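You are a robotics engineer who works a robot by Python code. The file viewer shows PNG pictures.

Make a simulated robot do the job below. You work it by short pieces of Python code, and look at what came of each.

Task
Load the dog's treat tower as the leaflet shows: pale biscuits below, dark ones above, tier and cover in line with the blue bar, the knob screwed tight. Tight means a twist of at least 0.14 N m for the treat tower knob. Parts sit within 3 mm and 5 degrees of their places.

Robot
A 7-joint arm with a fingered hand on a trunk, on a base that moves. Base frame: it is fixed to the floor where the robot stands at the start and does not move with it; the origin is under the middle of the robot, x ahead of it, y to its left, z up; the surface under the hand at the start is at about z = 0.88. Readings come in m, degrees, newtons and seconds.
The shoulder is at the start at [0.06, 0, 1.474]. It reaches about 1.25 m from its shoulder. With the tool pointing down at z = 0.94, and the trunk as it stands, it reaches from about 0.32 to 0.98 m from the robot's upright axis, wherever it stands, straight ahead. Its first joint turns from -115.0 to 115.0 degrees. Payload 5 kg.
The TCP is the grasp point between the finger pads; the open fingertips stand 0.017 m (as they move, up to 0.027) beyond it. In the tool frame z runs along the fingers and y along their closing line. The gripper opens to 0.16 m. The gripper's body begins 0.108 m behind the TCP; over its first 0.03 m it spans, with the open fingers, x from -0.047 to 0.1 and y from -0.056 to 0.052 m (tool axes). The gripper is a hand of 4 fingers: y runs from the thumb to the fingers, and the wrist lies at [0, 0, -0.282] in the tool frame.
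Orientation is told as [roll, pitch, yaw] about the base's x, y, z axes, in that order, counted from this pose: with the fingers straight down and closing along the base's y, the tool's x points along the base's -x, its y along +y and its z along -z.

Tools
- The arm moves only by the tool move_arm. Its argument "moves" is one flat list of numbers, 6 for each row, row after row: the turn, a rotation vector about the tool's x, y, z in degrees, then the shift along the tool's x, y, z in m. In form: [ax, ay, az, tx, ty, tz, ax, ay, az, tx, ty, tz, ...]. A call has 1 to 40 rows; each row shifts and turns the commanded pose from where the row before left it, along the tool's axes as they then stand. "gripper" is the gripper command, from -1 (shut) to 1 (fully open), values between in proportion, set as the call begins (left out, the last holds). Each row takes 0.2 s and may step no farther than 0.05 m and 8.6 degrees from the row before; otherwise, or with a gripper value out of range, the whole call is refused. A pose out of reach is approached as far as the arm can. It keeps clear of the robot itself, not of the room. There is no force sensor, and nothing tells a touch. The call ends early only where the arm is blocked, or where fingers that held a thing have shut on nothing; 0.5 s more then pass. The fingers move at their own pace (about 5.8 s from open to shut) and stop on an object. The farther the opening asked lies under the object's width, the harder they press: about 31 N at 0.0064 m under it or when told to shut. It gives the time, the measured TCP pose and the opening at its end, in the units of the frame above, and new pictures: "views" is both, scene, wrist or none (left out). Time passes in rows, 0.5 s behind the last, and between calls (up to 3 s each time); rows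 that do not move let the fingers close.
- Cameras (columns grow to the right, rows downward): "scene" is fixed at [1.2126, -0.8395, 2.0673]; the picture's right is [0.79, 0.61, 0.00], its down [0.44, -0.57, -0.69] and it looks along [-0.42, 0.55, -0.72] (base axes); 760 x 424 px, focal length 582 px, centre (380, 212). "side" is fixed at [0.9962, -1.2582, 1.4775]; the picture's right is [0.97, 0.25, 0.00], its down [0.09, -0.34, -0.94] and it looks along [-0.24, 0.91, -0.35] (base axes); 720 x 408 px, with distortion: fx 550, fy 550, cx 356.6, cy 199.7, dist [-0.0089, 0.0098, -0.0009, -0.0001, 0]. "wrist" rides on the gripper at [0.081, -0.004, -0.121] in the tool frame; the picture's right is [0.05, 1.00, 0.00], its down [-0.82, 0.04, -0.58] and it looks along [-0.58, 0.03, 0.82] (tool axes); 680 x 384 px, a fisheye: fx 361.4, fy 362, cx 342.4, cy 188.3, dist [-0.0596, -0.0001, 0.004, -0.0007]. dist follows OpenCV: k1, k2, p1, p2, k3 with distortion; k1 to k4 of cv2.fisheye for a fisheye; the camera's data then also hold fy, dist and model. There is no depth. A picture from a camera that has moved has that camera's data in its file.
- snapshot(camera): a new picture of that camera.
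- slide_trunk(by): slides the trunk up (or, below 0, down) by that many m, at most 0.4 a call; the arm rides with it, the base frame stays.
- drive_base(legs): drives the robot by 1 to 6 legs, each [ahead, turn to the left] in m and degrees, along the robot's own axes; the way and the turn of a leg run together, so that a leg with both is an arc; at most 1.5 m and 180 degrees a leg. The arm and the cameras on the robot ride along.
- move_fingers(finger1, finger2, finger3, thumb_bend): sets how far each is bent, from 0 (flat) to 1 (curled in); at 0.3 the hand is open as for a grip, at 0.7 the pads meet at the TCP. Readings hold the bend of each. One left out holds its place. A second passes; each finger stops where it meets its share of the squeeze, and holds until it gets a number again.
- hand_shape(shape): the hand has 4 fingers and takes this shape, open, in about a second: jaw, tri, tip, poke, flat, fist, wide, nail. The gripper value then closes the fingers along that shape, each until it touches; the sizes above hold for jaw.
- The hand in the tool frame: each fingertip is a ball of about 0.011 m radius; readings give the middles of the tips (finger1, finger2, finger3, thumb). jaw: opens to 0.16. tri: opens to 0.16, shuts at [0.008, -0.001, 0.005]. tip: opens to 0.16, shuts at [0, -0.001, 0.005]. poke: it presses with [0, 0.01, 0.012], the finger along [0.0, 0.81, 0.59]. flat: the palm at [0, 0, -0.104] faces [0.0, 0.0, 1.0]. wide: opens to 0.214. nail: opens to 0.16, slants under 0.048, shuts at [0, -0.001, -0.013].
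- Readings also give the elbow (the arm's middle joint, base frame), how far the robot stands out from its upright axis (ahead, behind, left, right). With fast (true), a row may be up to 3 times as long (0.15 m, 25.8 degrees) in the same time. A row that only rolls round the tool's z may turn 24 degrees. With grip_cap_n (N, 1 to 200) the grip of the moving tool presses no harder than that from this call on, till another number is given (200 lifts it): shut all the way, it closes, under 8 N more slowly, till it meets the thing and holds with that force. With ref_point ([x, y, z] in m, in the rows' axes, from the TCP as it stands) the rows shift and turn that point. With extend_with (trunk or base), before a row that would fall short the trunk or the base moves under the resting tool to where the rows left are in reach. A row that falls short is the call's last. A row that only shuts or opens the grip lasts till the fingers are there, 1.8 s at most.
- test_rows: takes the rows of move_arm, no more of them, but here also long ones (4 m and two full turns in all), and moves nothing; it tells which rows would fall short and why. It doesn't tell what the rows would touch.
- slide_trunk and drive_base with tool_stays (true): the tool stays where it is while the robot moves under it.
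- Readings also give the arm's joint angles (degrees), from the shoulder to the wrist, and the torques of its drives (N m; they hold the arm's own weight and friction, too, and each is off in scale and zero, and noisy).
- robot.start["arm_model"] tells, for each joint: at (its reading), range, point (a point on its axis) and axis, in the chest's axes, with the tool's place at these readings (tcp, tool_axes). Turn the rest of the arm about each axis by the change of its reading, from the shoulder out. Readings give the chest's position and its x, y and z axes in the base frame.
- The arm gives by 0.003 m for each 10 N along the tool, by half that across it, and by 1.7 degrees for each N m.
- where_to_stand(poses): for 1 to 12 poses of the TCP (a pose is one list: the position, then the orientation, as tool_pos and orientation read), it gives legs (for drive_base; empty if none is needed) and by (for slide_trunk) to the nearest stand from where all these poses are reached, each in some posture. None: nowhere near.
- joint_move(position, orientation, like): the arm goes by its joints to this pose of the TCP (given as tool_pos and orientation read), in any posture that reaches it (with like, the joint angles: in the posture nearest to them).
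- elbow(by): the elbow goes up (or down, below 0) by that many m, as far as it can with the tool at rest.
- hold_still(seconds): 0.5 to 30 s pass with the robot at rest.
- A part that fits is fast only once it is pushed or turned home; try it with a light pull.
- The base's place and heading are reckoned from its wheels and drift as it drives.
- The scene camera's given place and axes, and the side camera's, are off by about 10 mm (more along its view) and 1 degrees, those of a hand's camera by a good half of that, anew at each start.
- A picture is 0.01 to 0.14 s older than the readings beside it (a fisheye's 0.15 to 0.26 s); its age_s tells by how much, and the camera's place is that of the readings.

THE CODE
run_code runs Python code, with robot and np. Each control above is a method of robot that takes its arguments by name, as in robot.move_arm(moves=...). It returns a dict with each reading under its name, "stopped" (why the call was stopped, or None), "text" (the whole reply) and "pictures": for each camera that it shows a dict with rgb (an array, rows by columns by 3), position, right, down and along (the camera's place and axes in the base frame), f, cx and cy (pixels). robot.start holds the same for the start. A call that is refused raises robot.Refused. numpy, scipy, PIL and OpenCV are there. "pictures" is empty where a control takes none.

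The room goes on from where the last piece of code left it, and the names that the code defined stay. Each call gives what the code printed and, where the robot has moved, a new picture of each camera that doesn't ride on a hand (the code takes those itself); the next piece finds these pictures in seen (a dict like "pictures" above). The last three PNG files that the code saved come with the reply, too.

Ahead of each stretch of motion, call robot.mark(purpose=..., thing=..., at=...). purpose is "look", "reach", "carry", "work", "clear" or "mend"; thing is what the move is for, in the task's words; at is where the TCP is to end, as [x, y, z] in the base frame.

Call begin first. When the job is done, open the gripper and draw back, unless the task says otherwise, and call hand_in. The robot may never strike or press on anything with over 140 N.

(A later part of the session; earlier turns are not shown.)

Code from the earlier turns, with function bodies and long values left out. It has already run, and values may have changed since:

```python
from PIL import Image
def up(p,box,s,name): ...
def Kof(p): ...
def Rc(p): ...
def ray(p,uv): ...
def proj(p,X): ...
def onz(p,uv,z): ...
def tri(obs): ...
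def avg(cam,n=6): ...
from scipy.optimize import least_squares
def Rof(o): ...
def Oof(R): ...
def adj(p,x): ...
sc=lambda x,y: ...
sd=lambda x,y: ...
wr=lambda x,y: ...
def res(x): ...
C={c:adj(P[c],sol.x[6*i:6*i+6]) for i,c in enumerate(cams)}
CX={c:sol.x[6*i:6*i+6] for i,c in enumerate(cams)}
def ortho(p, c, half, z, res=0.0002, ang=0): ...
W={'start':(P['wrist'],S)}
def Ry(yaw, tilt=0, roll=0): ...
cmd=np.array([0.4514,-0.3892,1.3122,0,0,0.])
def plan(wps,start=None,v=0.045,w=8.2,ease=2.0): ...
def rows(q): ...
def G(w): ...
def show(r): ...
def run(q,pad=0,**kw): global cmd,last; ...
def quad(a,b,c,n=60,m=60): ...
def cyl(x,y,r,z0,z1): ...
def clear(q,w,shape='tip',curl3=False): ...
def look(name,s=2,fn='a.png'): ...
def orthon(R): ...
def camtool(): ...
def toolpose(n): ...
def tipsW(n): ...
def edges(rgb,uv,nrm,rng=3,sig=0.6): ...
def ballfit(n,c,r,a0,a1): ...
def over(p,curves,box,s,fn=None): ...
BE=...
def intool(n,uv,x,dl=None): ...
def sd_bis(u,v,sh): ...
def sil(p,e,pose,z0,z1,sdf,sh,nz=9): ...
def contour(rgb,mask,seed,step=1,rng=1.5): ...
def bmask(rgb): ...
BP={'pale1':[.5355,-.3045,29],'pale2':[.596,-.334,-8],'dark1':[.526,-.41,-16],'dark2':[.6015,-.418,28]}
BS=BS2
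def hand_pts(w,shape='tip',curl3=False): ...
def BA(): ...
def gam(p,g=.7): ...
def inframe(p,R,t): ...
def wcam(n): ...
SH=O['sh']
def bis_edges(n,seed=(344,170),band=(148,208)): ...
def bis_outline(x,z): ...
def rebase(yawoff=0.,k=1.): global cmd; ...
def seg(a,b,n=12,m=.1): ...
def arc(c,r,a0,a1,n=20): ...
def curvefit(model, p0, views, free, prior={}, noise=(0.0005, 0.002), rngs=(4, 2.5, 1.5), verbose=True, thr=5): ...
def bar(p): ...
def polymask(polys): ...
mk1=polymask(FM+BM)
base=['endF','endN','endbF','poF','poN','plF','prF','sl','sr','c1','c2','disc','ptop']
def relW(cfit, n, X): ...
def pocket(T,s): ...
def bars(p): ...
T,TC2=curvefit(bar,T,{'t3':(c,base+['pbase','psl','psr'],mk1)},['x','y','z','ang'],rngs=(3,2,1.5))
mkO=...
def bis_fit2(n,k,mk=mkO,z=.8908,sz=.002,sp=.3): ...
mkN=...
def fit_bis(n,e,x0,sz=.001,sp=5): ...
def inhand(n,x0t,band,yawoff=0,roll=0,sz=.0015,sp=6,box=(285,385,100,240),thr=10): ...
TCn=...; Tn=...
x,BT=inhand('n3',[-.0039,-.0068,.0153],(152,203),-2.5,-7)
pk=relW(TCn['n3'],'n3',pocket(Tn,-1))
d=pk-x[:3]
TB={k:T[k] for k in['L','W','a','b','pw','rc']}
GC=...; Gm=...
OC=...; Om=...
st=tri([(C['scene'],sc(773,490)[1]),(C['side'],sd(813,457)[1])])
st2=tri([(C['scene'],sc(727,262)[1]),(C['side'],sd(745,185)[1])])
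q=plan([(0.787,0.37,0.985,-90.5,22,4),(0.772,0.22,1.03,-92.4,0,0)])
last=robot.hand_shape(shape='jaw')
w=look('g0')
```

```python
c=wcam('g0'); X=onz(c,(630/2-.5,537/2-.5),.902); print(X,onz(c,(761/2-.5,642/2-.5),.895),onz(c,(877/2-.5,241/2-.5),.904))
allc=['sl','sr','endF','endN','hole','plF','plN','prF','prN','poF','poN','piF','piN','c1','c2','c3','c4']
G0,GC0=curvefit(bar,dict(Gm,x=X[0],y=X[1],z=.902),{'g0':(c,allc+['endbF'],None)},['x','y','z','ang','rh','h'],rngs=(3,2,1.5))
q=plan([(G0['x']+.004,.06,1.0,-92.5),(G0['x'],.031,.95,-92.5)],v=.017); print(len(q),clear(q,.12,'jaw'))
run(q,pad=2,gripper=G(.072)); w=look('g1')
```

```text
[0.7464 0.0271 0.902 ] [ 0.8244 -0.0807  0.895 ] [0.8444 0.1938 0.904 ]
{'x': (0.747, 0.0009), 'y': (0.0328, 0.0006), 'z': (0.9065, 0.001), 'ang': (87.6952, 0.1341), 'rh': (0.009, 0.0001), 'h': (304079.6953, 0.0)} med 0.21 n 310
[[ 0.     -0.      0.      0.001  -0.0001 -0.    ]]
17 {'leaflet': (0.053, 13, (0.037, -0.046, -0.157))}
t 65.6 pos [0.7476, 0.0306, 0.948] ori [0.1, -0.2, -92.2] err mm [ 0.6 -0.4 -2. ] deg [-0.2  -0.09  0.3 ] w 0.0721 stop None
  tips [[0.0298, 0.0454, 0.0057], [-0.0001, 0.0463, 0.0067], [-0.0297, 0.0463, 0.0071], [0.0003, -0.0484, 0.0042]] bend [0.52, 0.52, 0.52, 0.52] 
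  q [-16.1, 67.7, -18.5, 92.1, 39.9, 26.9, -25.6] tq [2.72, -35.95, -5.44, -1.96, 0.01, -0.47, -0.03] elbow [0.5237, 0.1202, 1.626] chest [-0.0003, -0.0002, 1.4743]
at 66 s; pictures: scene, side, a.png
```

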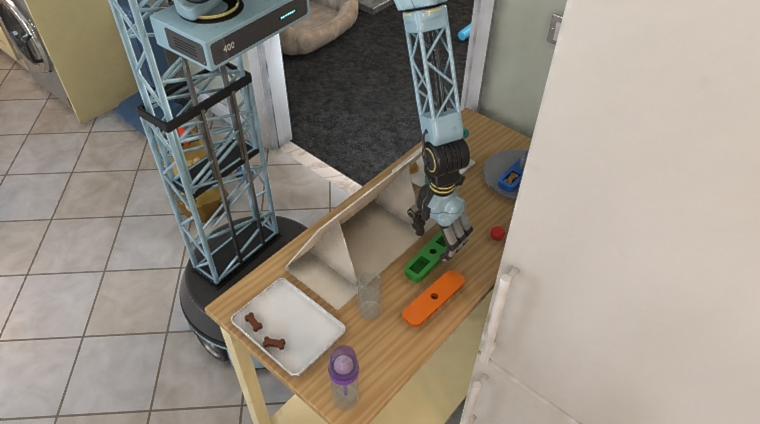

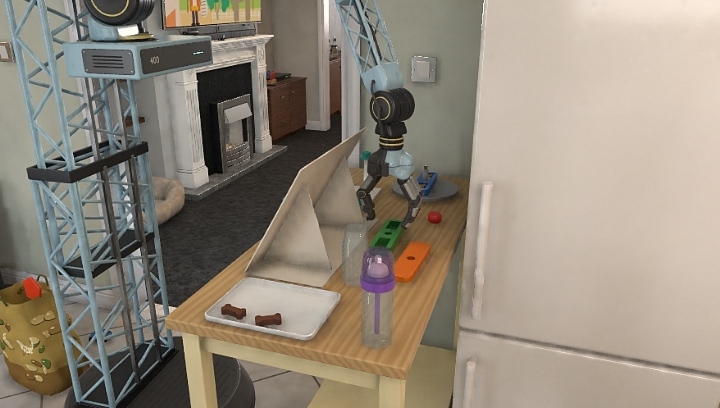

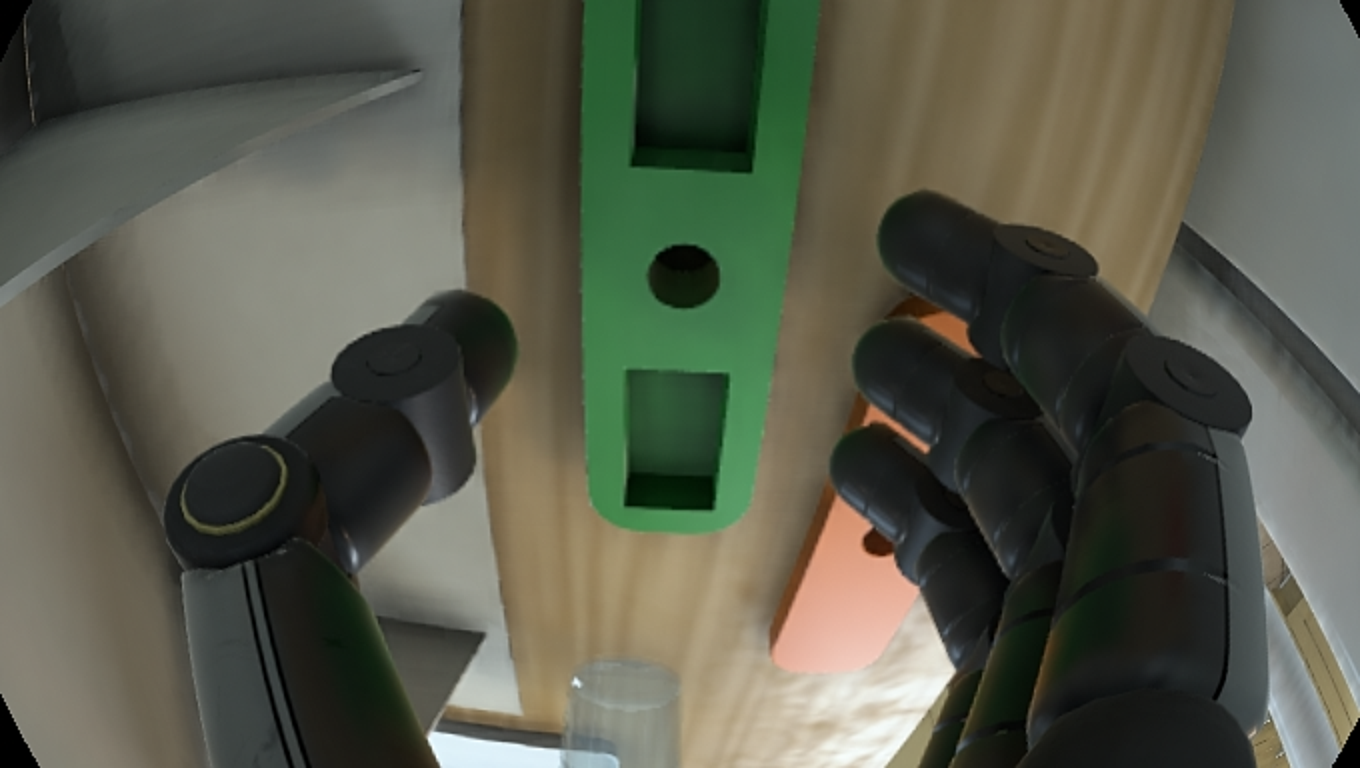

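```python
G0['h']=.019
GV={'g0':(wcam('g0'),allc+['endbF'],None),'g1':(wcam('g1'),allc,None)}
G0['h']=.022
G1,GC1=curvefit(bar,G0,GV,['x','y','z','ang','rh','h','L','W','a','b','pw','rc'],prior={'h':(.021,.005)},rngs=(4,2,1.5))
G2,GC2=curvefit(bar,dict(G0,rh=G1['rh']),{'g1':GV['g1']},['x','y','z','ang','rh'],rngs=(4,2,1.5))
mkJ=polymask([[(940,768),(820,470),(845,350),(870,200),(930,180),(1260,400),(1280,768)]])
oc=['sl','sr','endF','endN','hole','c1','c2','c3','c4','endbF']
O1,OC1=curvefit(bar,dict(Om,x=.8244,y=-.0807,z=.895,L=G1['L'],W=G1['W']),{'g0':(wcam('g0'),oc,None),'g1':(wcam('g1'),oc,mkJ)},['x','y','z','ang','rh','h','L','W'],prior={'h':(.011,.004)},rngs=(4,2,1.5))
ims=[over(gam(GC1[n]),[proj(GC1[n],np.vstack(list(bar(G1).values()))),proj(OC1[n],np.vstack([bar(O1)[k] for k in oc]))],(260,0,500,384),3.5) for n in GV]
Image.fromarray(np.hstack(ims)).save('a.png')
print(tri([(wcam('g0'),(484/2-.5,427/2-.5)),(wcam('g1'),(421/2-.5,72/2-.5))]))
```

```text
{'x': (0.746, 0.0008), 'y': (0.031, 0.0014), 'z': (0.9069, 0.0012), 'ang': (87.693, 0.1174), 'rh': (0.0089, 0.0001), 'h': (0.0212, 0.0004), 'L': (0.0962, 0.0006), 'W': (0.026, 0.0002), 'a': (0.0311, 0.0002), 'b': (0.0849, 0.0006), 'pw': (0.0143, 0.0001), 'rc': (0.0181, 0.0005)} med 0.3 n 550
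[[-0.0005 -0.0008  0.0002 -0.0049 -0.0013 -0.0005]
 [ 0.0005  0.0008 -0.0002  0.0006  0.0008  0.0031]]
{'x': (0.7453, 0.0006), 'y': (0.0376, 0.0006), 'z': (0.9018, 0.0006), 'ang': (87.7669, 0.1272), 'rh': (0.0086, 0.0002)} med 0.39 n 209
[[ 0.     -0.      0.      0.0347  0.0005  0.0003]]
{'x': (0.8251, 0.0015), 'y': (-0.0875, 0.0056), 'z': (0.8901, 0.0041), 'ang': (83.2358, 0.1382), 'rh': (0.0093, 0.0003), 'h': (0.0132, 0.0005), 'L': (0.0983, 0.0013), 'W': (0.0269, 0.0004)} med 0.15 n 278
[[-0.0002 -0.0001  0.0001  0.0009 -0.0012 -0.0003]
 [ 0.0002  0.0001 -0.0001 -0.0003  0.0004  0.0005]]
(array([0.6731, 0.0798, 0.8808]), [array([-0.5,  0.1]), array([ 1. , -0.2])])
at 66 s; pictures: a.png
```

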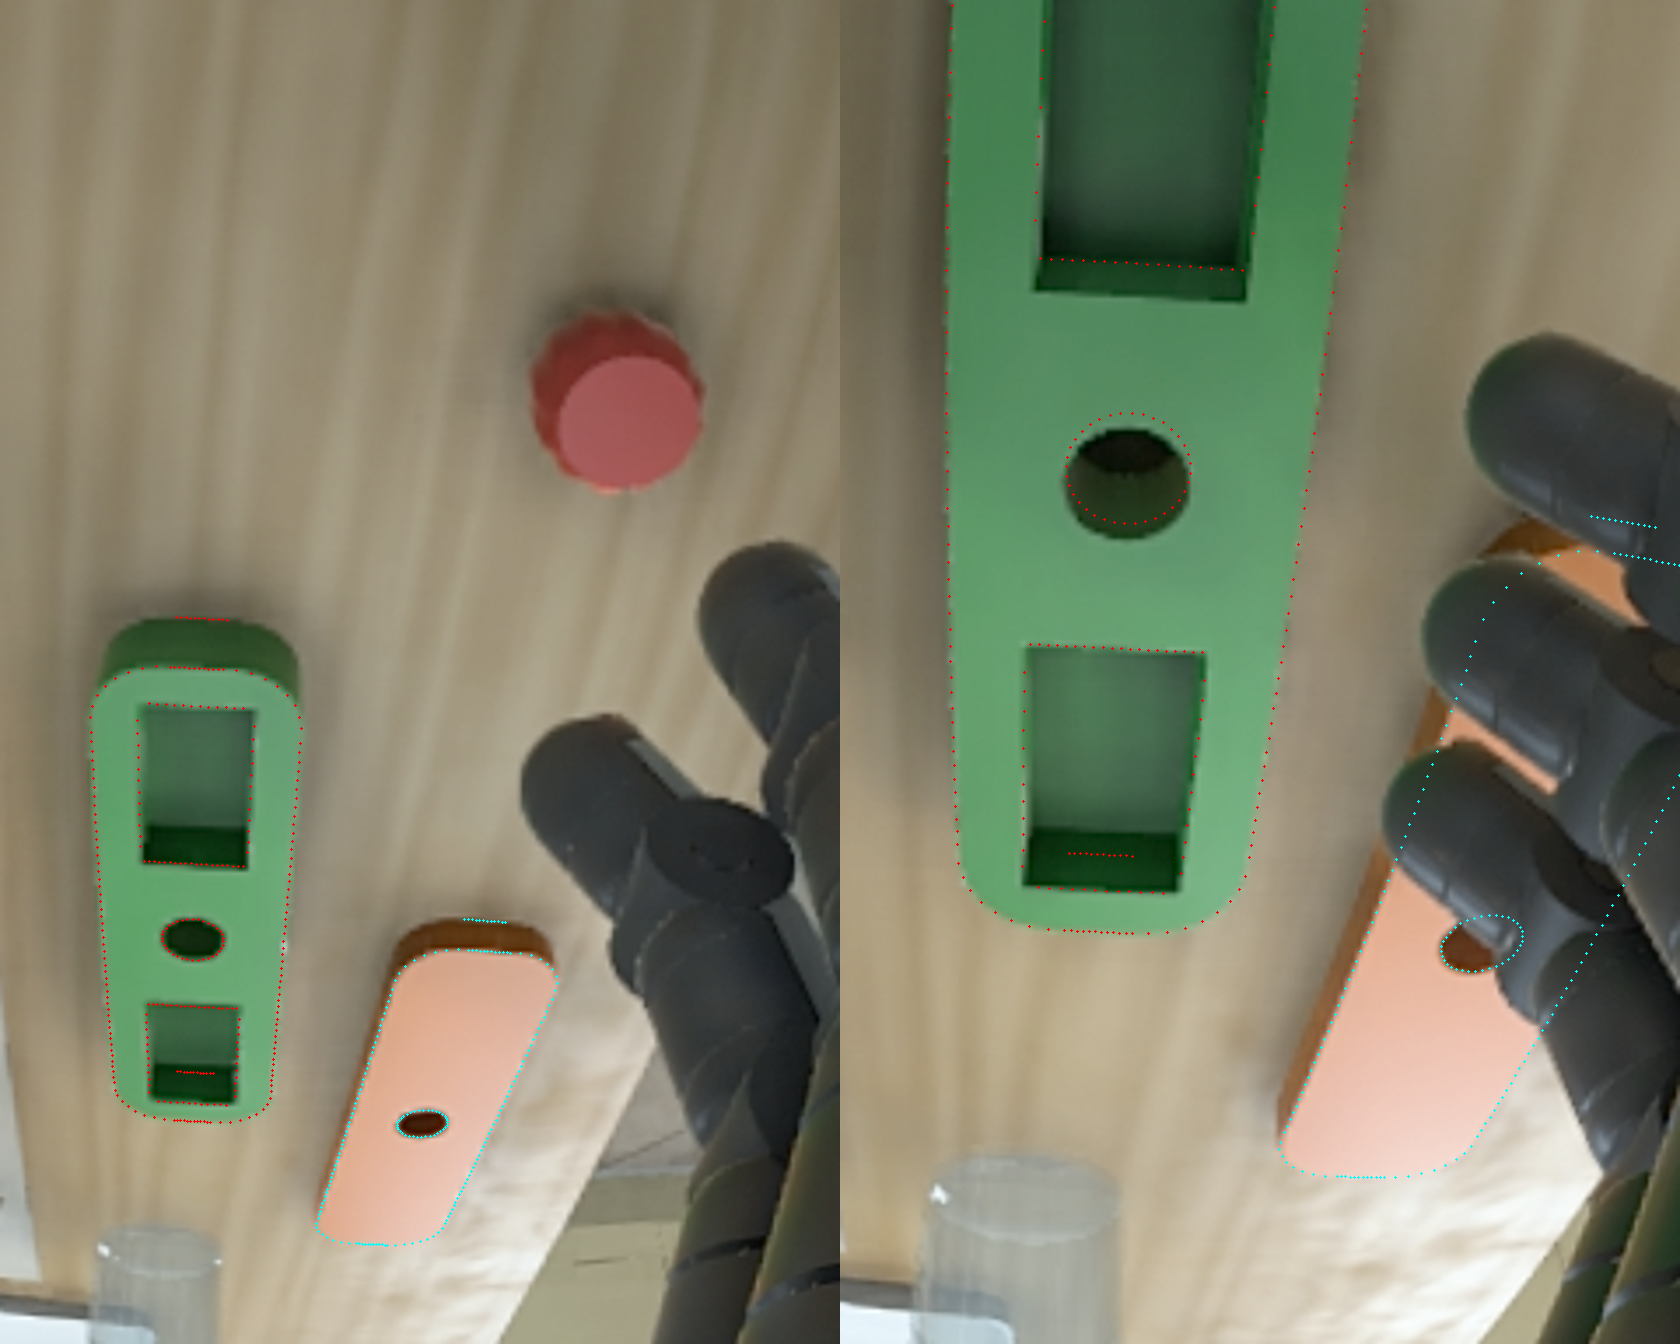

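```python
X,e=tri([(wcam('g0'),(630/2-.5,537/2-.5)),(wcam('g1'),(684/2-.5,276/2-.5))]); print(X,e)
G0.update(x=X[0],y=X[1],z=X[2],L=.097,W=.0268,a=.030,b=.085,pw=.015,rh=.0093)
G1,GC1=curvefit(bar,G0,GV,['x','y','z','ang','rh','h','L','W','a','b','pw','rc'],prior={'h':(.021,.005)},rngs=(3,2,1.5))
ims=[over(gam(GC1[n]),[proj(GC1[n],np.vstack(list(bar(G1).values())))],(260,0,430,330),3.5) for n in GV]
Image.fromarray(np.hstack(ims)).save('a.png')
print(relW(GC1['g1'],'g1',[G1['x'],G1['y'],G1['z']]))
```

```text
[0.7458 0.0266 0.9014] [array([-0.6, -0.1]), array([1.2, 0.2])]
{'x': (0.7457, 0.0006), 'y': (0.0248, 0.0009), 'z': (0.8991, 0.001), 'ang': (87.721, 0.1066), 'rh': (0.0095, 0.0001), 'h': (0.0221, 0.0004), 'L': (0.0982, 0.0004), 'W': (0.0271, 0.0001), 'a': (0.0301, 0.0001), 'b': (0.0864, 0.0004), 'pw': (0.0149, 0.0001), 'rc': (0.0189, 0.0005)} med 0.25 n 585
[[-0.0003 -0.0002  0.0001  0.001  -0.0009 -0.0007]
 [ 0.0003  0.0002 -0.0001 -0.0011  0.0005  0.0021]]
[0.7452 0.0251 0.8989]
at 66 s; pictures: a.png
```

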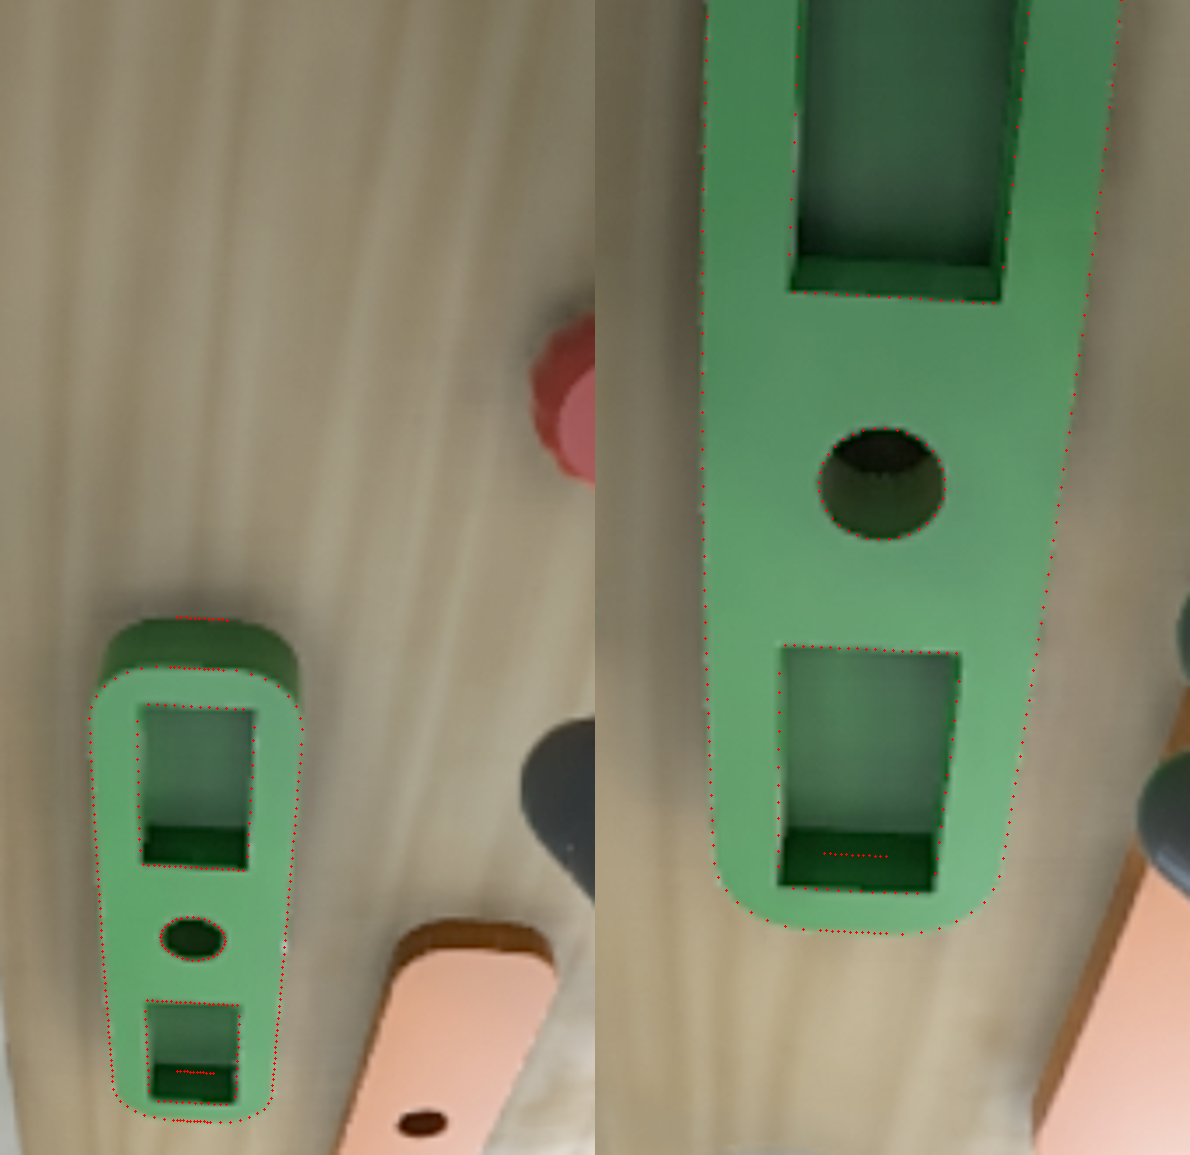

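```python
def getobs(model,p,c,cs,mk,rng=1.5,thr=5):
    M=model(p); obs=[]
    for k in cs:
        uv=proj(c,M[k]); T_=np.gradient(uv,axis=0); N=np.c_[T_[:,1],-T_[:,0]]; N/=np.linalg.norm(N,axis=1)[:,None]
        e,g=edges(c['rgb'],uv,N,rng); ok=(g>thr)&(uv[:,0]>3)&(uv[:,0]<676)&(uv[:,1]>3)&(uv[:,1]<380)
        if mk is not None: ok&=~mk[np.clip(uv[:,1].round().astype(int),0,383),np.clip(uv[:,0].round().astype(int),0,679)]
        if ok.any(): obs.append((k,ok,e[ok],N[ok]))
    return obs
EO=[]
tv={'t1':(base,mk1),'t2':(base+['pbase','psl','psr'],mk1),'t5':(base+['pbase','psl','psr','piF'],mkO),'n1':(['sl','sr','endN','c1','c2','disc','ptop','piF'],mkN),'n2':(['sl','sr','endN','c2','disc','ptop','piN','prN'],mkN),'n3':(['sl','sr','endN','c2','disc','ptop','piN','prN'],mkN)}
for n,(cs,mk) in tv.items():
    p0=dict(Tn if n[0]=='n' else T,a=.0293)
    if n=='t1': p0.update(z=.921,y=.449)
    pf,cf=curvefit(bar,p0,{n:(wcam(n),cs,mk)},['x','y','z','ang'],rngs=(6,3,2,1.5),verbose=False); print(n,[round(float(pf[k]),4) for k in'xyz'])
    EO.append(('T',n,getobs(bar,pf,cf[n],cs,mk)))
for n in GV: EO.append(('G',n,getobs(bar,G1,GC1[n],*GV[n][1:])))
BE2=[b for b in BE]+[('g1',0,ballfit('g1',(463,120),24,70,220)),('g1',1,ballfit('g1',(448,181),22,80,220)),('g1',2,ballfit('g1',(434,232),19,80,220))]
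BS3=[b for b in BS if b[0] in('start','p2c') and b[1] in('dark2','pale2')]
w=W['p1e'][0]; BS3.append(('p1e','dark2',contour(w['rgb'],bmask(w['rgb']),(560,195))))
def calib():
    wn=sorted({e[1] for e in EO}|{b[0] for b in BS3})
    tk=['x','y','z','ang','L','W','a','b','pw','rc','h','rd','rp','hp','rt']; gk=['x','y','z','ang','rh','h']
    Tf=dict(T,x=.7805,y=.447,z=.917)
    for k in tk[4:]: Tf[k]=T[k]/.966
    parts=dict(cam=CX['wrist']+[0,0,-.004,0,0,0],rad=np.array([.0105,.013]),noise=np.zeros((len(wn),6)),T=np.array([Tf[k] for k in tk]),G=np.array([G1[k] for k in gk])+[0,.002,.003,0,0,0],bp=np.array([BP['pale2'],BP['dark2']]),sh=np.array(SH),bz=np.array([.884,.896]))
    def unp(x):
        o={};i=0
        for k,v in parts.items(): o[k]=x[i:i+v.size].reshape(v.shape); i+=v.size
        o['Tm']=dict(zip(tk,o['T'])); o['Gm']=dict({k:o['Tm'][k] for k in TB},**dict(zip(gk,o['G']))); return o
    def res(x,v=False):
        o=unp(x); D={n:adj(W[n][0],o['cam']+z) for n,z in zip(wn,o['noise'])}; M={'T':bar(o['Tm']),'G':bar(o['Gm'])}; r={}
        r['e']=np.concatenate([((proj(D[n],M[m][k][ok])-e)*N).sum(1)/1.2 for m,n,ob in EO for k,ok,e,N in ob])
        b=[]
        for n,i,e in BE2:
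            w=adj(W[n][0],o['cam']); T_=tipsW(n)[i]-w['position']
            b.append((np.linalg.norm(np.cross(ray(w,e),T_),axis=1)-o['rad'][int(i==3)])/(.004 if i==3 else .003))
        r['ball']=np.concatenate(b)
        r['bis']=np.concatenate([sil(D[n],e,o['bp'][int(k=='dark2')],*o['bz'],sd_bis,o['sh'])/1.5 for n,k,e in BS3])
        r['pr']=np.r_[o['cam']/[.004,.004,.007,.007,.007,.007],(o['noise']/[.0007,.0007,.0007,.002,.002,.002]).ravel(),(o['rad']-[.0105,.013])/.001]
        if v: print({k:round(float(np.sqrt(np.mean(a**2))),2) for k,a in r.items()})
        return np.concatenate(list(r.values()))
    s=least_squares(res,np.concatenate([v.ravel() for v in parts.values()]),loss='soft_l1',x_scale='jac',max_nfev=20)
    res(s.x,True); print('sig',np.sqrt(np.diag(np.linalg.pinv(s.jac.T@s.jac)))[:6],wn); return unp(s.x)
K=calib()
for k in['cam','rad','noise','bp','sh','bz']: print(k,K[k])
for k in['Tm','Gm']: print({a:round(float(b),4) for a,b in K[k].items()})
```

```text
t1 [0.7806, 0.4492, 0.9208]
t2 [0.7805, 0.4491, 0.9183]
t5 [0.7817, 0.45, 0.9187]
n1 [0.7801, 0.445, 0.9202]
n2 [0.78, 0.4449, 0.9195]
n3 [0.7806, 0.4448, 0.9195]
g1 [462.6762 119.3442] 24.344345145072968 0.19966246228648982
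g1 [447.5067 181.5703] 21.745364967376293 0.36770237618978746
g1 [435.8693 233.524 ] 21.333014215552673 0.43724002220161995
{'e': 0.25, 'ball': 0.23, 'bis': 0.25, 'pr': 0.37}
sig [0.0005 0.0004 0.0008 0.0012 0.0014 0.0025] ['g0', 'g1', 'n1', 'n2', 'n3', 'p1e', 'p2c', 'start', 't1', 't2', 't5']
cam [ 0.0006 -0.0016 -0.0004  0.0052 -0.0032 -0.0038]
rad [0.0102 0.0134]
noise [[-0.0001  0.0001  0.0003  0.0008  0.0001 -0.0005]
 [ 0.0001 -0.0001 -0.0003  0.0001 -0.      0.0007]
 [-0.0001  0.0001  0.0003 -0.0003 -0.0012 -0.0001]
 [ 0.0003  0.0002 -0.     -0.0001  0.0002  0.0004]
 [-0.0003  0.0002 -0.     -0.0006 -0.0007  0.0009]
 [-0.0005 -0.0002 -0.      0.0005 -0.0006 -0.0001]
 [ 0.0008 -0.      0.0001  0.0003  0.0012  0.0005]
 [ 0.0001  0.0002  0.     -0.0011  0.0006 -0.0001]
 [ 0.0003 -0.0003 -0.0002 -0.0011  0.0001 -0.0006]
 [ 0.0003 -0.0002 -0.0006  0.0006  0.0007 -0.0007]
 [-0.0006  0.0003  0.0002  0.0009 -0.0001  0.    ]]
bp [[ 0.5951 -0.3302 -9.0232]
 [ 0.6017 -0.4157 28.1866]]
sh [0.0183 0.0054 0.0063 0.007 ]
bz [0.885  0.8964]
{'x': 0.7813, 'y': 0.4465, 'z': 0.9153, 'ang': 86.9169, 'L': 0.0976, 'W': 0.027, 'a': 0.03, 'b': 0.0858, 'pw': 0.0149, 'rc': 0.0186, 'h': 0.0237, 'rd': 0.1096, 'rp': 0.0087, 'hp': 0.0492, 'rt': 0.0051}
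{'L': 0.0976, 'W': 0.027, 'a': 0.03, 'b': 0.0858, 'pw': 0.0149, 'rc': 0.0186, 'x': 0.746, 'y': 0.0263, 'z': 0.899, 'ang': 87.4519, 'rh': 0.0095, 'h': 0.0223}
at 66 s; pictures: none, as the robot has not moved
```

```python
CX['wrist']=K['cam']; T=dict(K['Tm']); Gm=dict(K['Gm']); TB={k:T[k] for k in TB}
rebase(.2,.8)
q=plan([(0.746,0.0265,0.92,-92.5),(0.746,0.0263,0.9012,-92.5)],v=.02); print(len(q),clear(q,.066,'jaw'))
run(q,gripper=G(.066))
run(np.array([cmd,cmd]),pad=2,gripper=-1,grip_cap_n=20); w=look('g2'); up(avg('side'),(340,160,460,280),7,'b.png')
```

```text
6 {'leaflet': (0.051, 5, (0.0, 0.0, -0.282))}
t 67.0 pos [0.7453, 0.0258, 0.9017] ori [0.0, -0.2, -92.2] err mm [-0.7 -0.5  0.5] deg [-0.2   0.01  0.3 ] w 0.0657 stop None
  tips [[0.0309, 0.0444, 0.0069], [0.0002, 0.0432, 0.0067], [-0.0294, 0.0422, 0.0068], [0.0004, -0.0458, 0.0046]] bend [0.53, 0.53, 0.54, 0.53] 
  q [-14.5, 72.1, -16.7, 89.2, 40.1, 24.7, -26.0] tq [3.32, -36.28, -4.57, -1.72, 0.03, -0.41, -0.11] elbow [0.5359, 0.1105, 1.5896] chest [-0.0003, -0.0001, 1.4743]
t 68.8 pos [0.7455, 0.0257, 0.9016] ori [0.1, -0.2, -92.2] err mm [-0.5 -0.6  0.4] deg [-0.2  -0.09  0.3 ] w 0.0498 stop None
  tips [[0.0303, 0.0341, 0.0059], [-0.0001, 0.0344, 0.0057], [-0.0307, 0.0345, 0.0059], [-0.0004, -0.0384, 0.0047]] bend [0.58, 0.58, 0.58, 0.57] 
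  q [-14.4, 72.1, -16.6, 89.2, 40.1, 24.6, -26.0] tq [2.78, -36.97, -5.36, -2.06, -0.16, -0.35, -0.1] elbow [0.5359, 0.1105, 1.5896] chest [-0.0002, -0.0002, 1.4743]
at 69 s; pictures: scene, side, a.png, b.png
```

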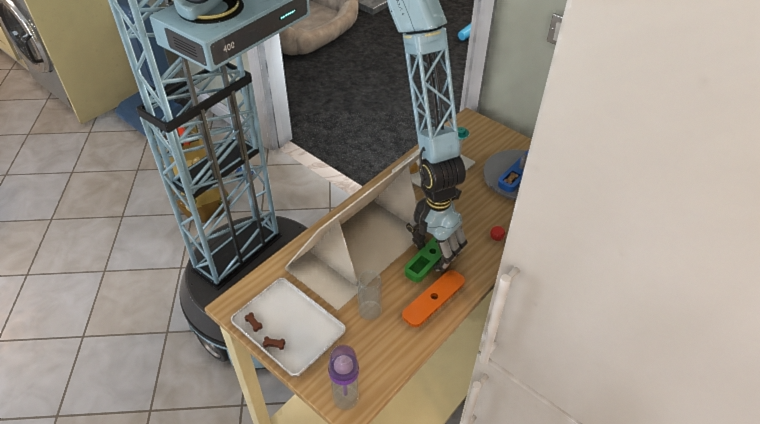

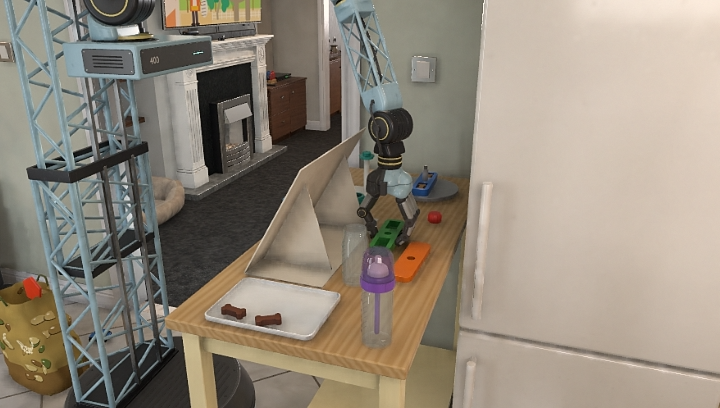

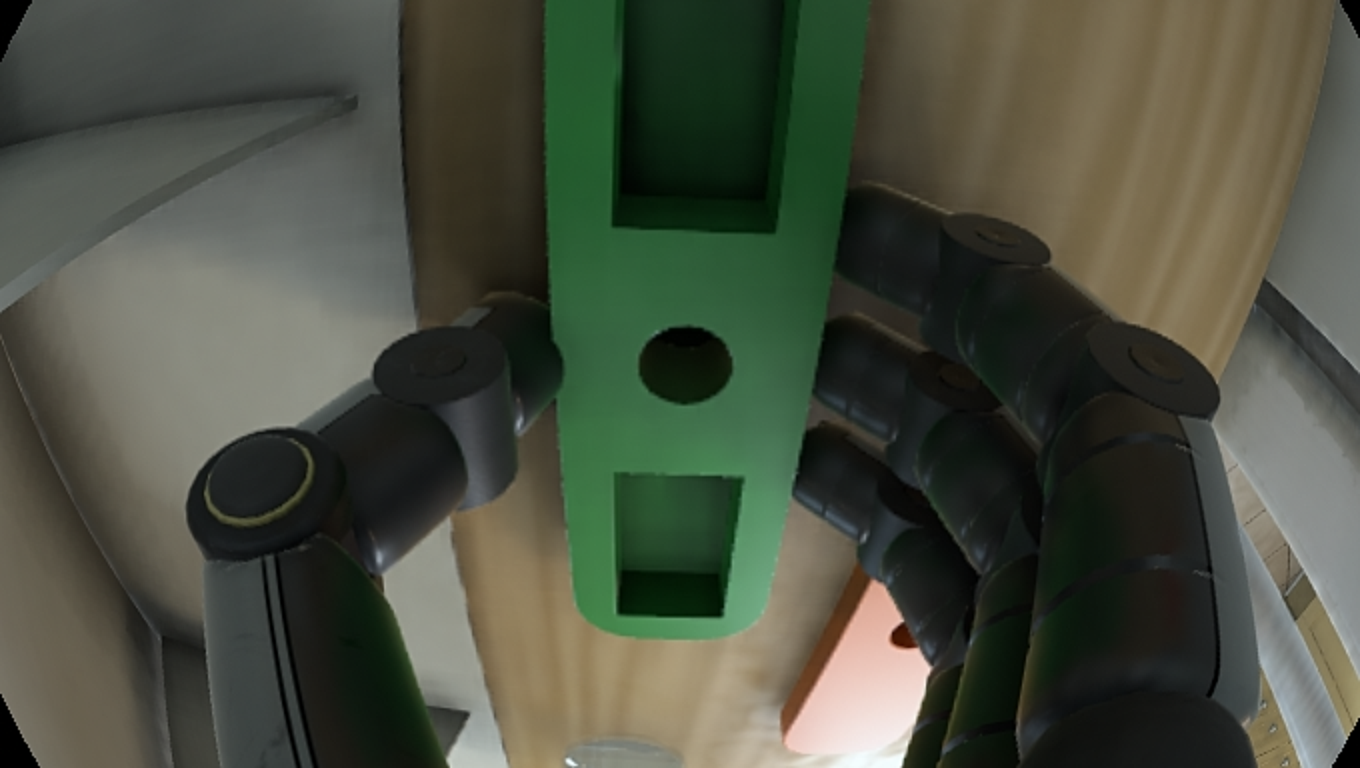

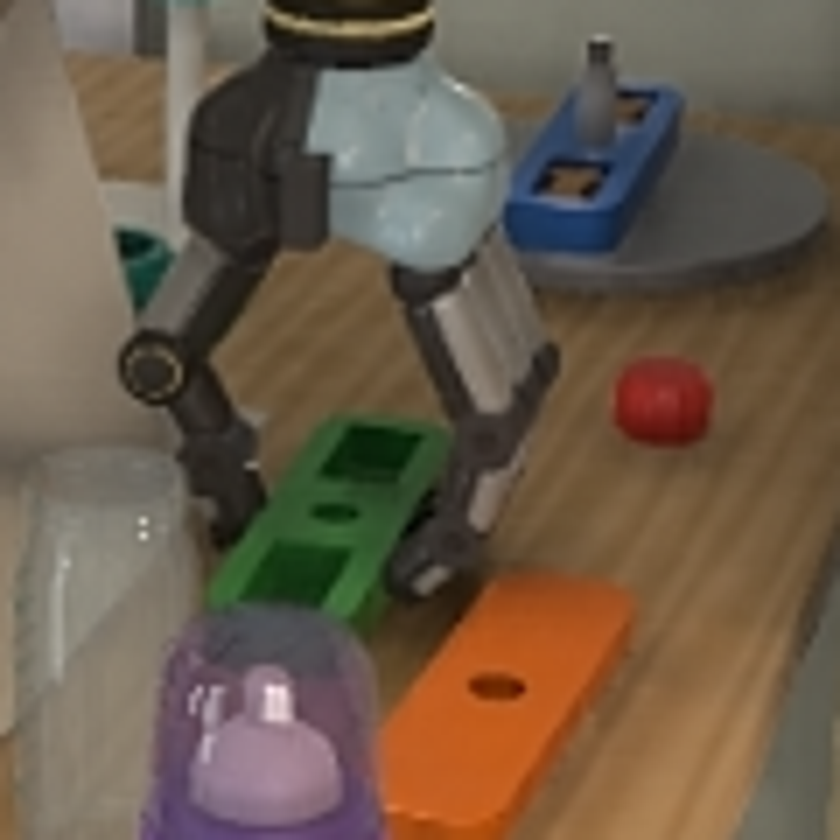

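```python
gc=['sl','sr','endN','hole','plF','plN','prF','prN','poN','piF','piN','c1','c2']
def fitpart(n,m,cs,mk=None,rngs=(4,2.5,1.5),free=['x','y','z','ang','pit','rol'],prior={}):
    p,c=curvefit(bar,dict(dict(pit=0,rol=0),**m),{n:(wcam(n),cs,mk)},free,prior=prior,noise=(1e-6,1e-6),rngs=rngs,verbose=False)
    R,t=toolpose(n); X=np.array([p['x'],p['y'],p['z']]); print(n,X,'ang/pit/rol',np.round([p['ang'],p['pit'],p['rol']],2),'in tool',R.T@(X-t),'tool',Oof(R).round(2)); return p,R.T@(X-t)
Gp,GT=fitpart('g2',Gm,gc)
yaw=cmd[3]+T['ang']-Gp['ang']; tg=np.array([T['x'],T['y'],.998])-Ry(yaw)@GT
robot.mark(purpose='carry',thing='green tier',at=[float(tg[0]),float(tg[1]),0.94])
q=plan([(0.747,0.03,0.935,-92.5),(0.765,0.16,1.01,-92.7),(tg[0],tg[1]-.05,1.015,yaw),(*tg,yaw)],v=.04); print(len(q),clear(q,.05,'jaw'))
run(q,pad=3); w=look('g3'); up(avg('side'),(370,90,490,210),7,'b.png')
```

```text
g2 [0.7455 0.0275 0.9005] ang/pit/rol [87.86 -0.    0.86] in tool [ 0.0018 -0.0001  0.001 ] tool [  0.05  -0.37 -92.23]
16 {'leaflet': (0.051, 0, (0.0, 0.0, -0.282))}
t 72.5 pos [0.7791, 0.4453, 1.0008] ori [0.3, -0.1, -93.3] err mm [-2.2  0.7  1.8] deg [-0.12 -0.29  0.15] w 0.0498 stop None
  tips [[0.0303, 0.0341, 0.0059], [-0.0001, 0.0344, 0.0057], [-0.0307, 0.0345, 0.0059], [-0.0004, -0.0384, 0.0047]] bend [0.58, 0.58, 0.58, 0.57] 
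  q [-45.7, 76.3, -28.2, 62.4, 36.9, 49.2, 15.8] tq [3.27, -41.01, -6.64, -6.24, -0.08, -0.36, -0.14] elbow [0.4183, 0.3418, 1.5578] chest [0.0, 0.0003, 1.4726]
at 73 s; pictures: scene, side, a.png, b.png
```

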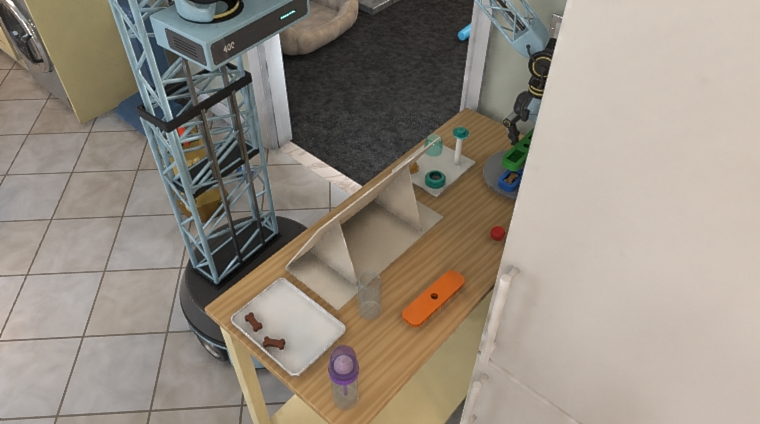

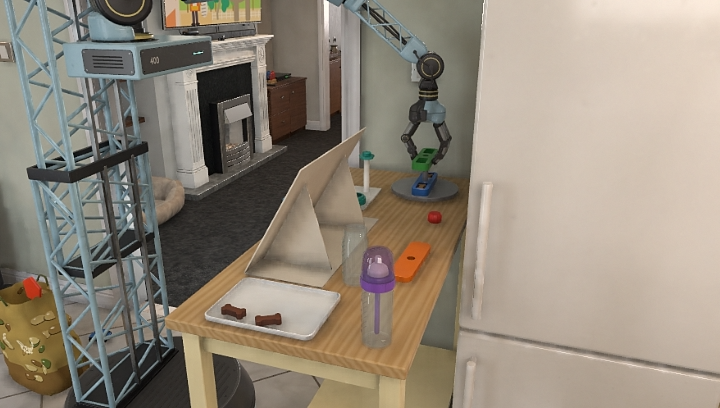

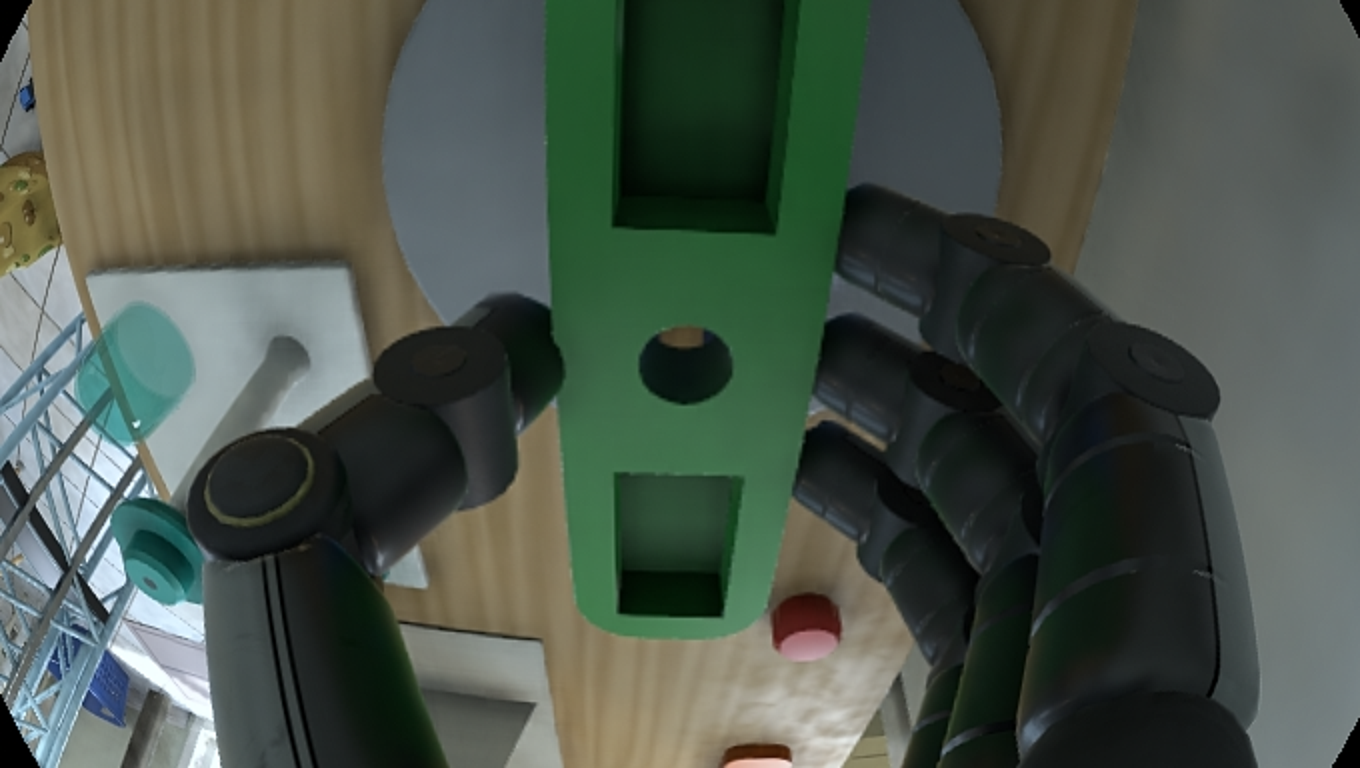

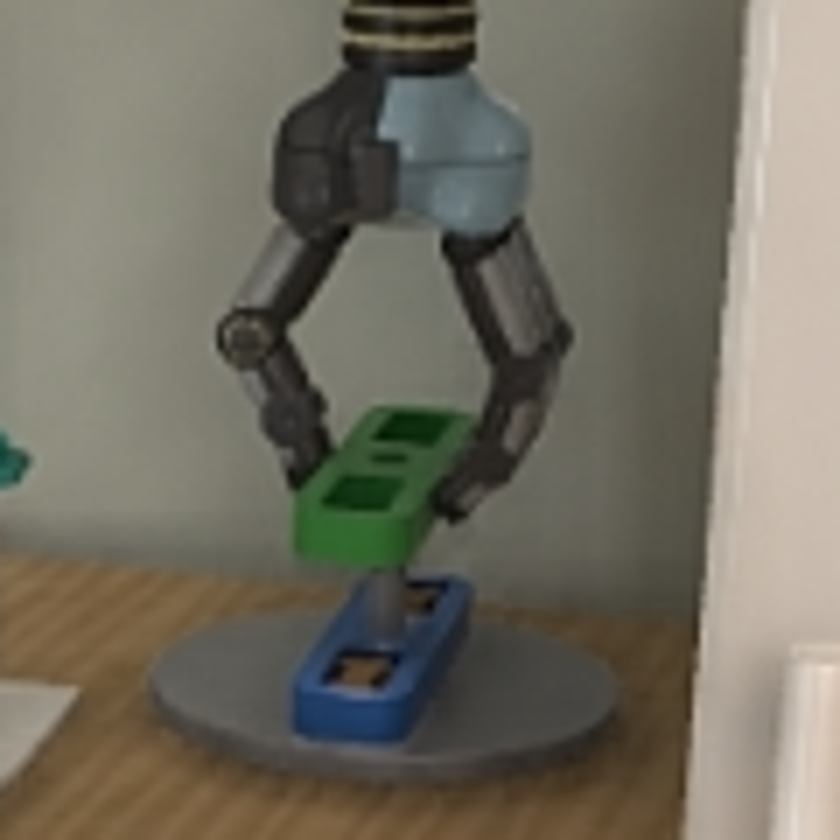

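```python
mkG=polymask([[(190,768),(180,450),(300,415),(370,345),(480,285),(538,290),(538,0),(878,0),(856,175),(1060,215),(1230,350),(1270,768)]])
def fittower(n,mk=mkG,cs=['disc'],rngs=(4,2,1.5)):
    p,c=curvefit(bar,T,{n:(wcam(n),cs,mk)},['x','y','z'],prior={'z':(T['z'],.001)},noise=(1e-6,1e-6),rngs=rngs); return np.array([p['x'],p['y'],p['z']])
Gp,GT=fitpart('g3',dict(Gp,**dict(zip('xyz',toolpose('g3')[1]+toolpose('g3')[0]@GT)),ang=87),gc)
X=fittower('g3'); d=X-[Gp[k] for k in'xyz']; print(d)
assert np.abs(d[:2]).max()<.004
dz=X[2]+.055-Gp['z']
q=plan([cmd+[d[0],d[1],-.008,.1,0,0],cmd+[d[0],d[1],dz,.1,0,0]],v=.008)
run(q,pad=2); w=look('g4'); up(gam(w),(290,130,400,240),7,'b.png')
```

```text
g3 [0.7782 0.445  0.9976] ang/pit/rol [86.89 -0.05  0.33] in tool [-0.0004 -0.0009  0.0032] tool [  0.27  -0.26 -93.25]
{'x': (0.7807, 0.0001), 'y': (0.4471, 0.0003), 'z': (0.915, 0.0003)} med 0.11 n 42
[[-0.  0. -0. -0.  0.  0.]]
[ 0.0025  0.0022 -0.0826]
t 74.2 pos [0.782, 0.4458, 0.9719] ori [0.3, -0.1, -93.3] err mm [-1.8 -1.   0.5] deg [-0.12 -0.29  0.05] w 0.0498 stop None
  tips [[0.0303, 0.0341, 0.0059], [-0.0001, 0.0344, 0.0057], [-0.0307, 0.0345, 0.0059], [-0.0004, -0.0384, 0.0047]] bend [0.58, 0.58, 0.58, 0.57] 
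  q [-45.1, 79.1, -27.6, 59.8, 36.8, 48.7, 16.5] tq [1.79, -42.28, -6.65, -5.82, 0.16, -0.5, -0.01] elbow [0.426, 0.3361, 1.5311] chest [0.0, 0.0001, 1.4726]
at 74 s; pictures: scene, side, a.png, b.png
```

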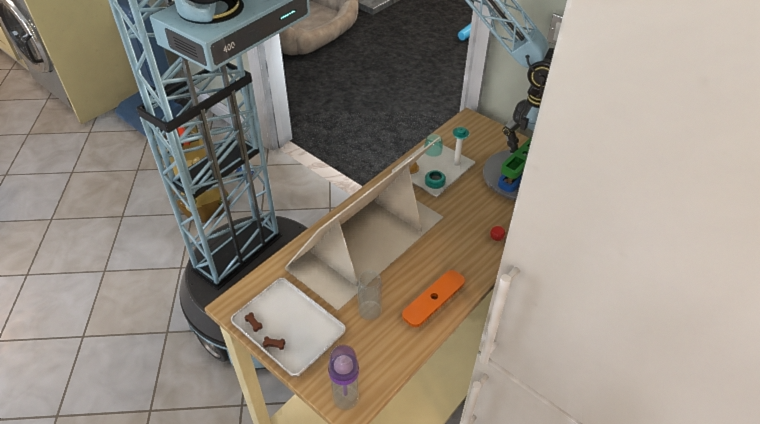

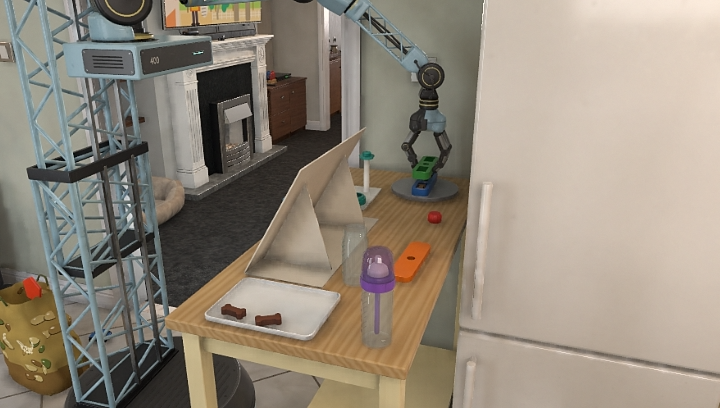

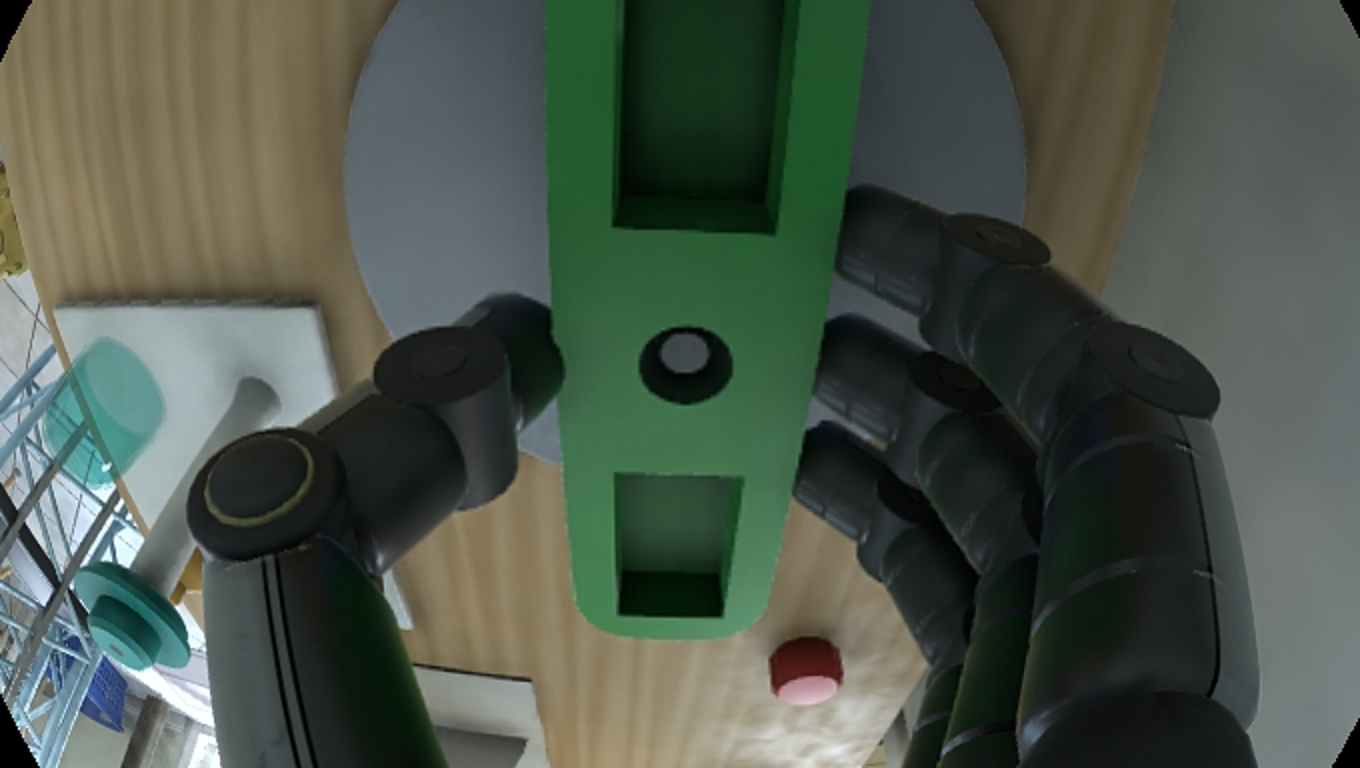

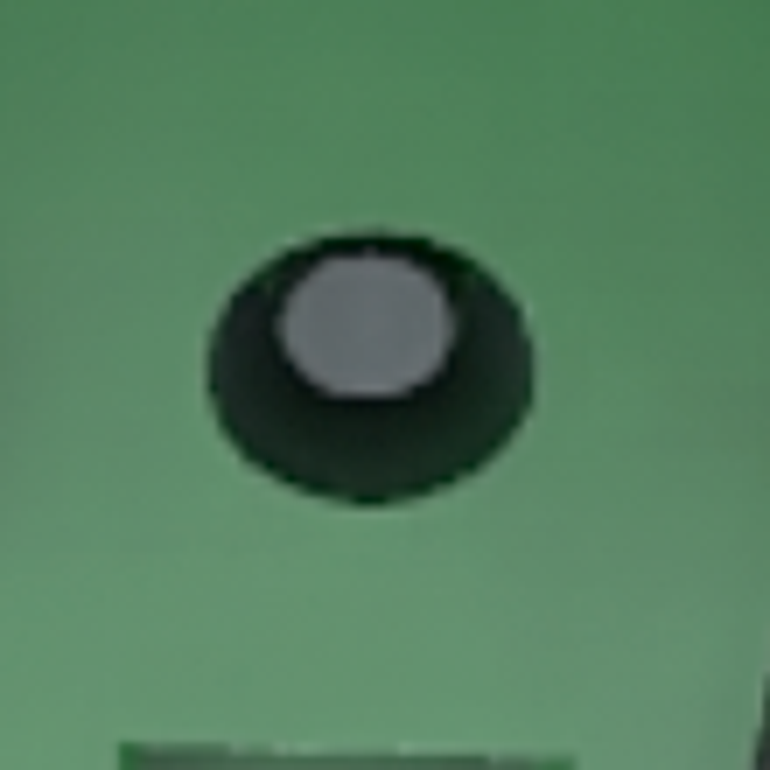

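```python
R_,p_=toolpose('g4'); Gp,GT=fitpart('g4',dict(Gp,**dict(zip('xyz',p_+R_@GT))),gc)
X=fittower('g4'); print(X-[Gp[k] for k in'xyz'],onz(wcam('g4'),(290+367/7-.5,130+325/7-.5),X[2]+T['hp']))
dz=X[2]+Gm['h']-Gp['z']; print(dz)
run(plan([cmd+[-.0002,.0004,dz-.0003,0,0,0]],v=.007),pad=2); w=look('g5'); up(avg('side'),(380,130,470,210),9,'b.png')
R_,p_=toolpose('g5'); Gp,GT=fitpart('g5',dict(Gp,**dict(zip('xyz',p_+R_@GT))),[k for k in gc if k!='hole']); X=fittower('g5'); print(X-[Gp[k] for k in'xyz'])
```

```text
g4 [0.7812 0.4462 0.9699] ang/pit/rol [86.88 -0.04  0.39] in tool [ 0.0004 -0.0009  0.002 ] tool [  0.2   -0.22 -93.24]
{'x': (0.7806, 0.0001), 'y': (0.4463, 0.0003), 'z': (0.9153, 0.0003)} med 0.17 n 41
[[-0.  0. -0. -0.  0.  0.]]
[-0.0005  0.     -0.0546] [0.7809 0.4462 0.9645]
-0.03225853119208222
t 76.1 pos [0.783, 0.4462, 0.9383] ori [0.3, -0.2, -93.2] err mm [-0.6 -1.  -0.6] deg [-0.22 -0.29  0.15] w 0.0498 stop None
  tips [[0.0303, 0.0341, 0.0059], [-0.0001, 0.0344, 0.0057], [-0.0307, 0.0345, 0.0059], [-0.0004, -0.0384, 0.0047]] bend [0.58, 0.58, 0.58, 0.57] 
  q [-44.3, 82.3, -26.9, 56.9, 36.7, 48.0, 17.2] tq [0.72, -42.51, -5.53, -7.3, 0.62, -1.41, -0.09] elbow [0.4318, 0.3337, 1.5028] chest [-0.0004, -0.0002, 1.4726]
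g5 [0.7821 0.4468 0.9379] ang/pit/rol [86.91 -0.11  0.78] in tool [ 0.0005 -0.0009  0.0004] tool [  0.24  -0.3  -93.25]
{'x': (0.7813, 0.0001), 'y': (0.4466, 0.0003), 'z': (0.9156, 0.0002)} med 0.15 n 40
[[ 0. -0.  0.  0.  0.  0.]]
[-0.0008 -0.0002 -0.0223]
at 76 s; pictures: scene, side, a.png, b.png
```

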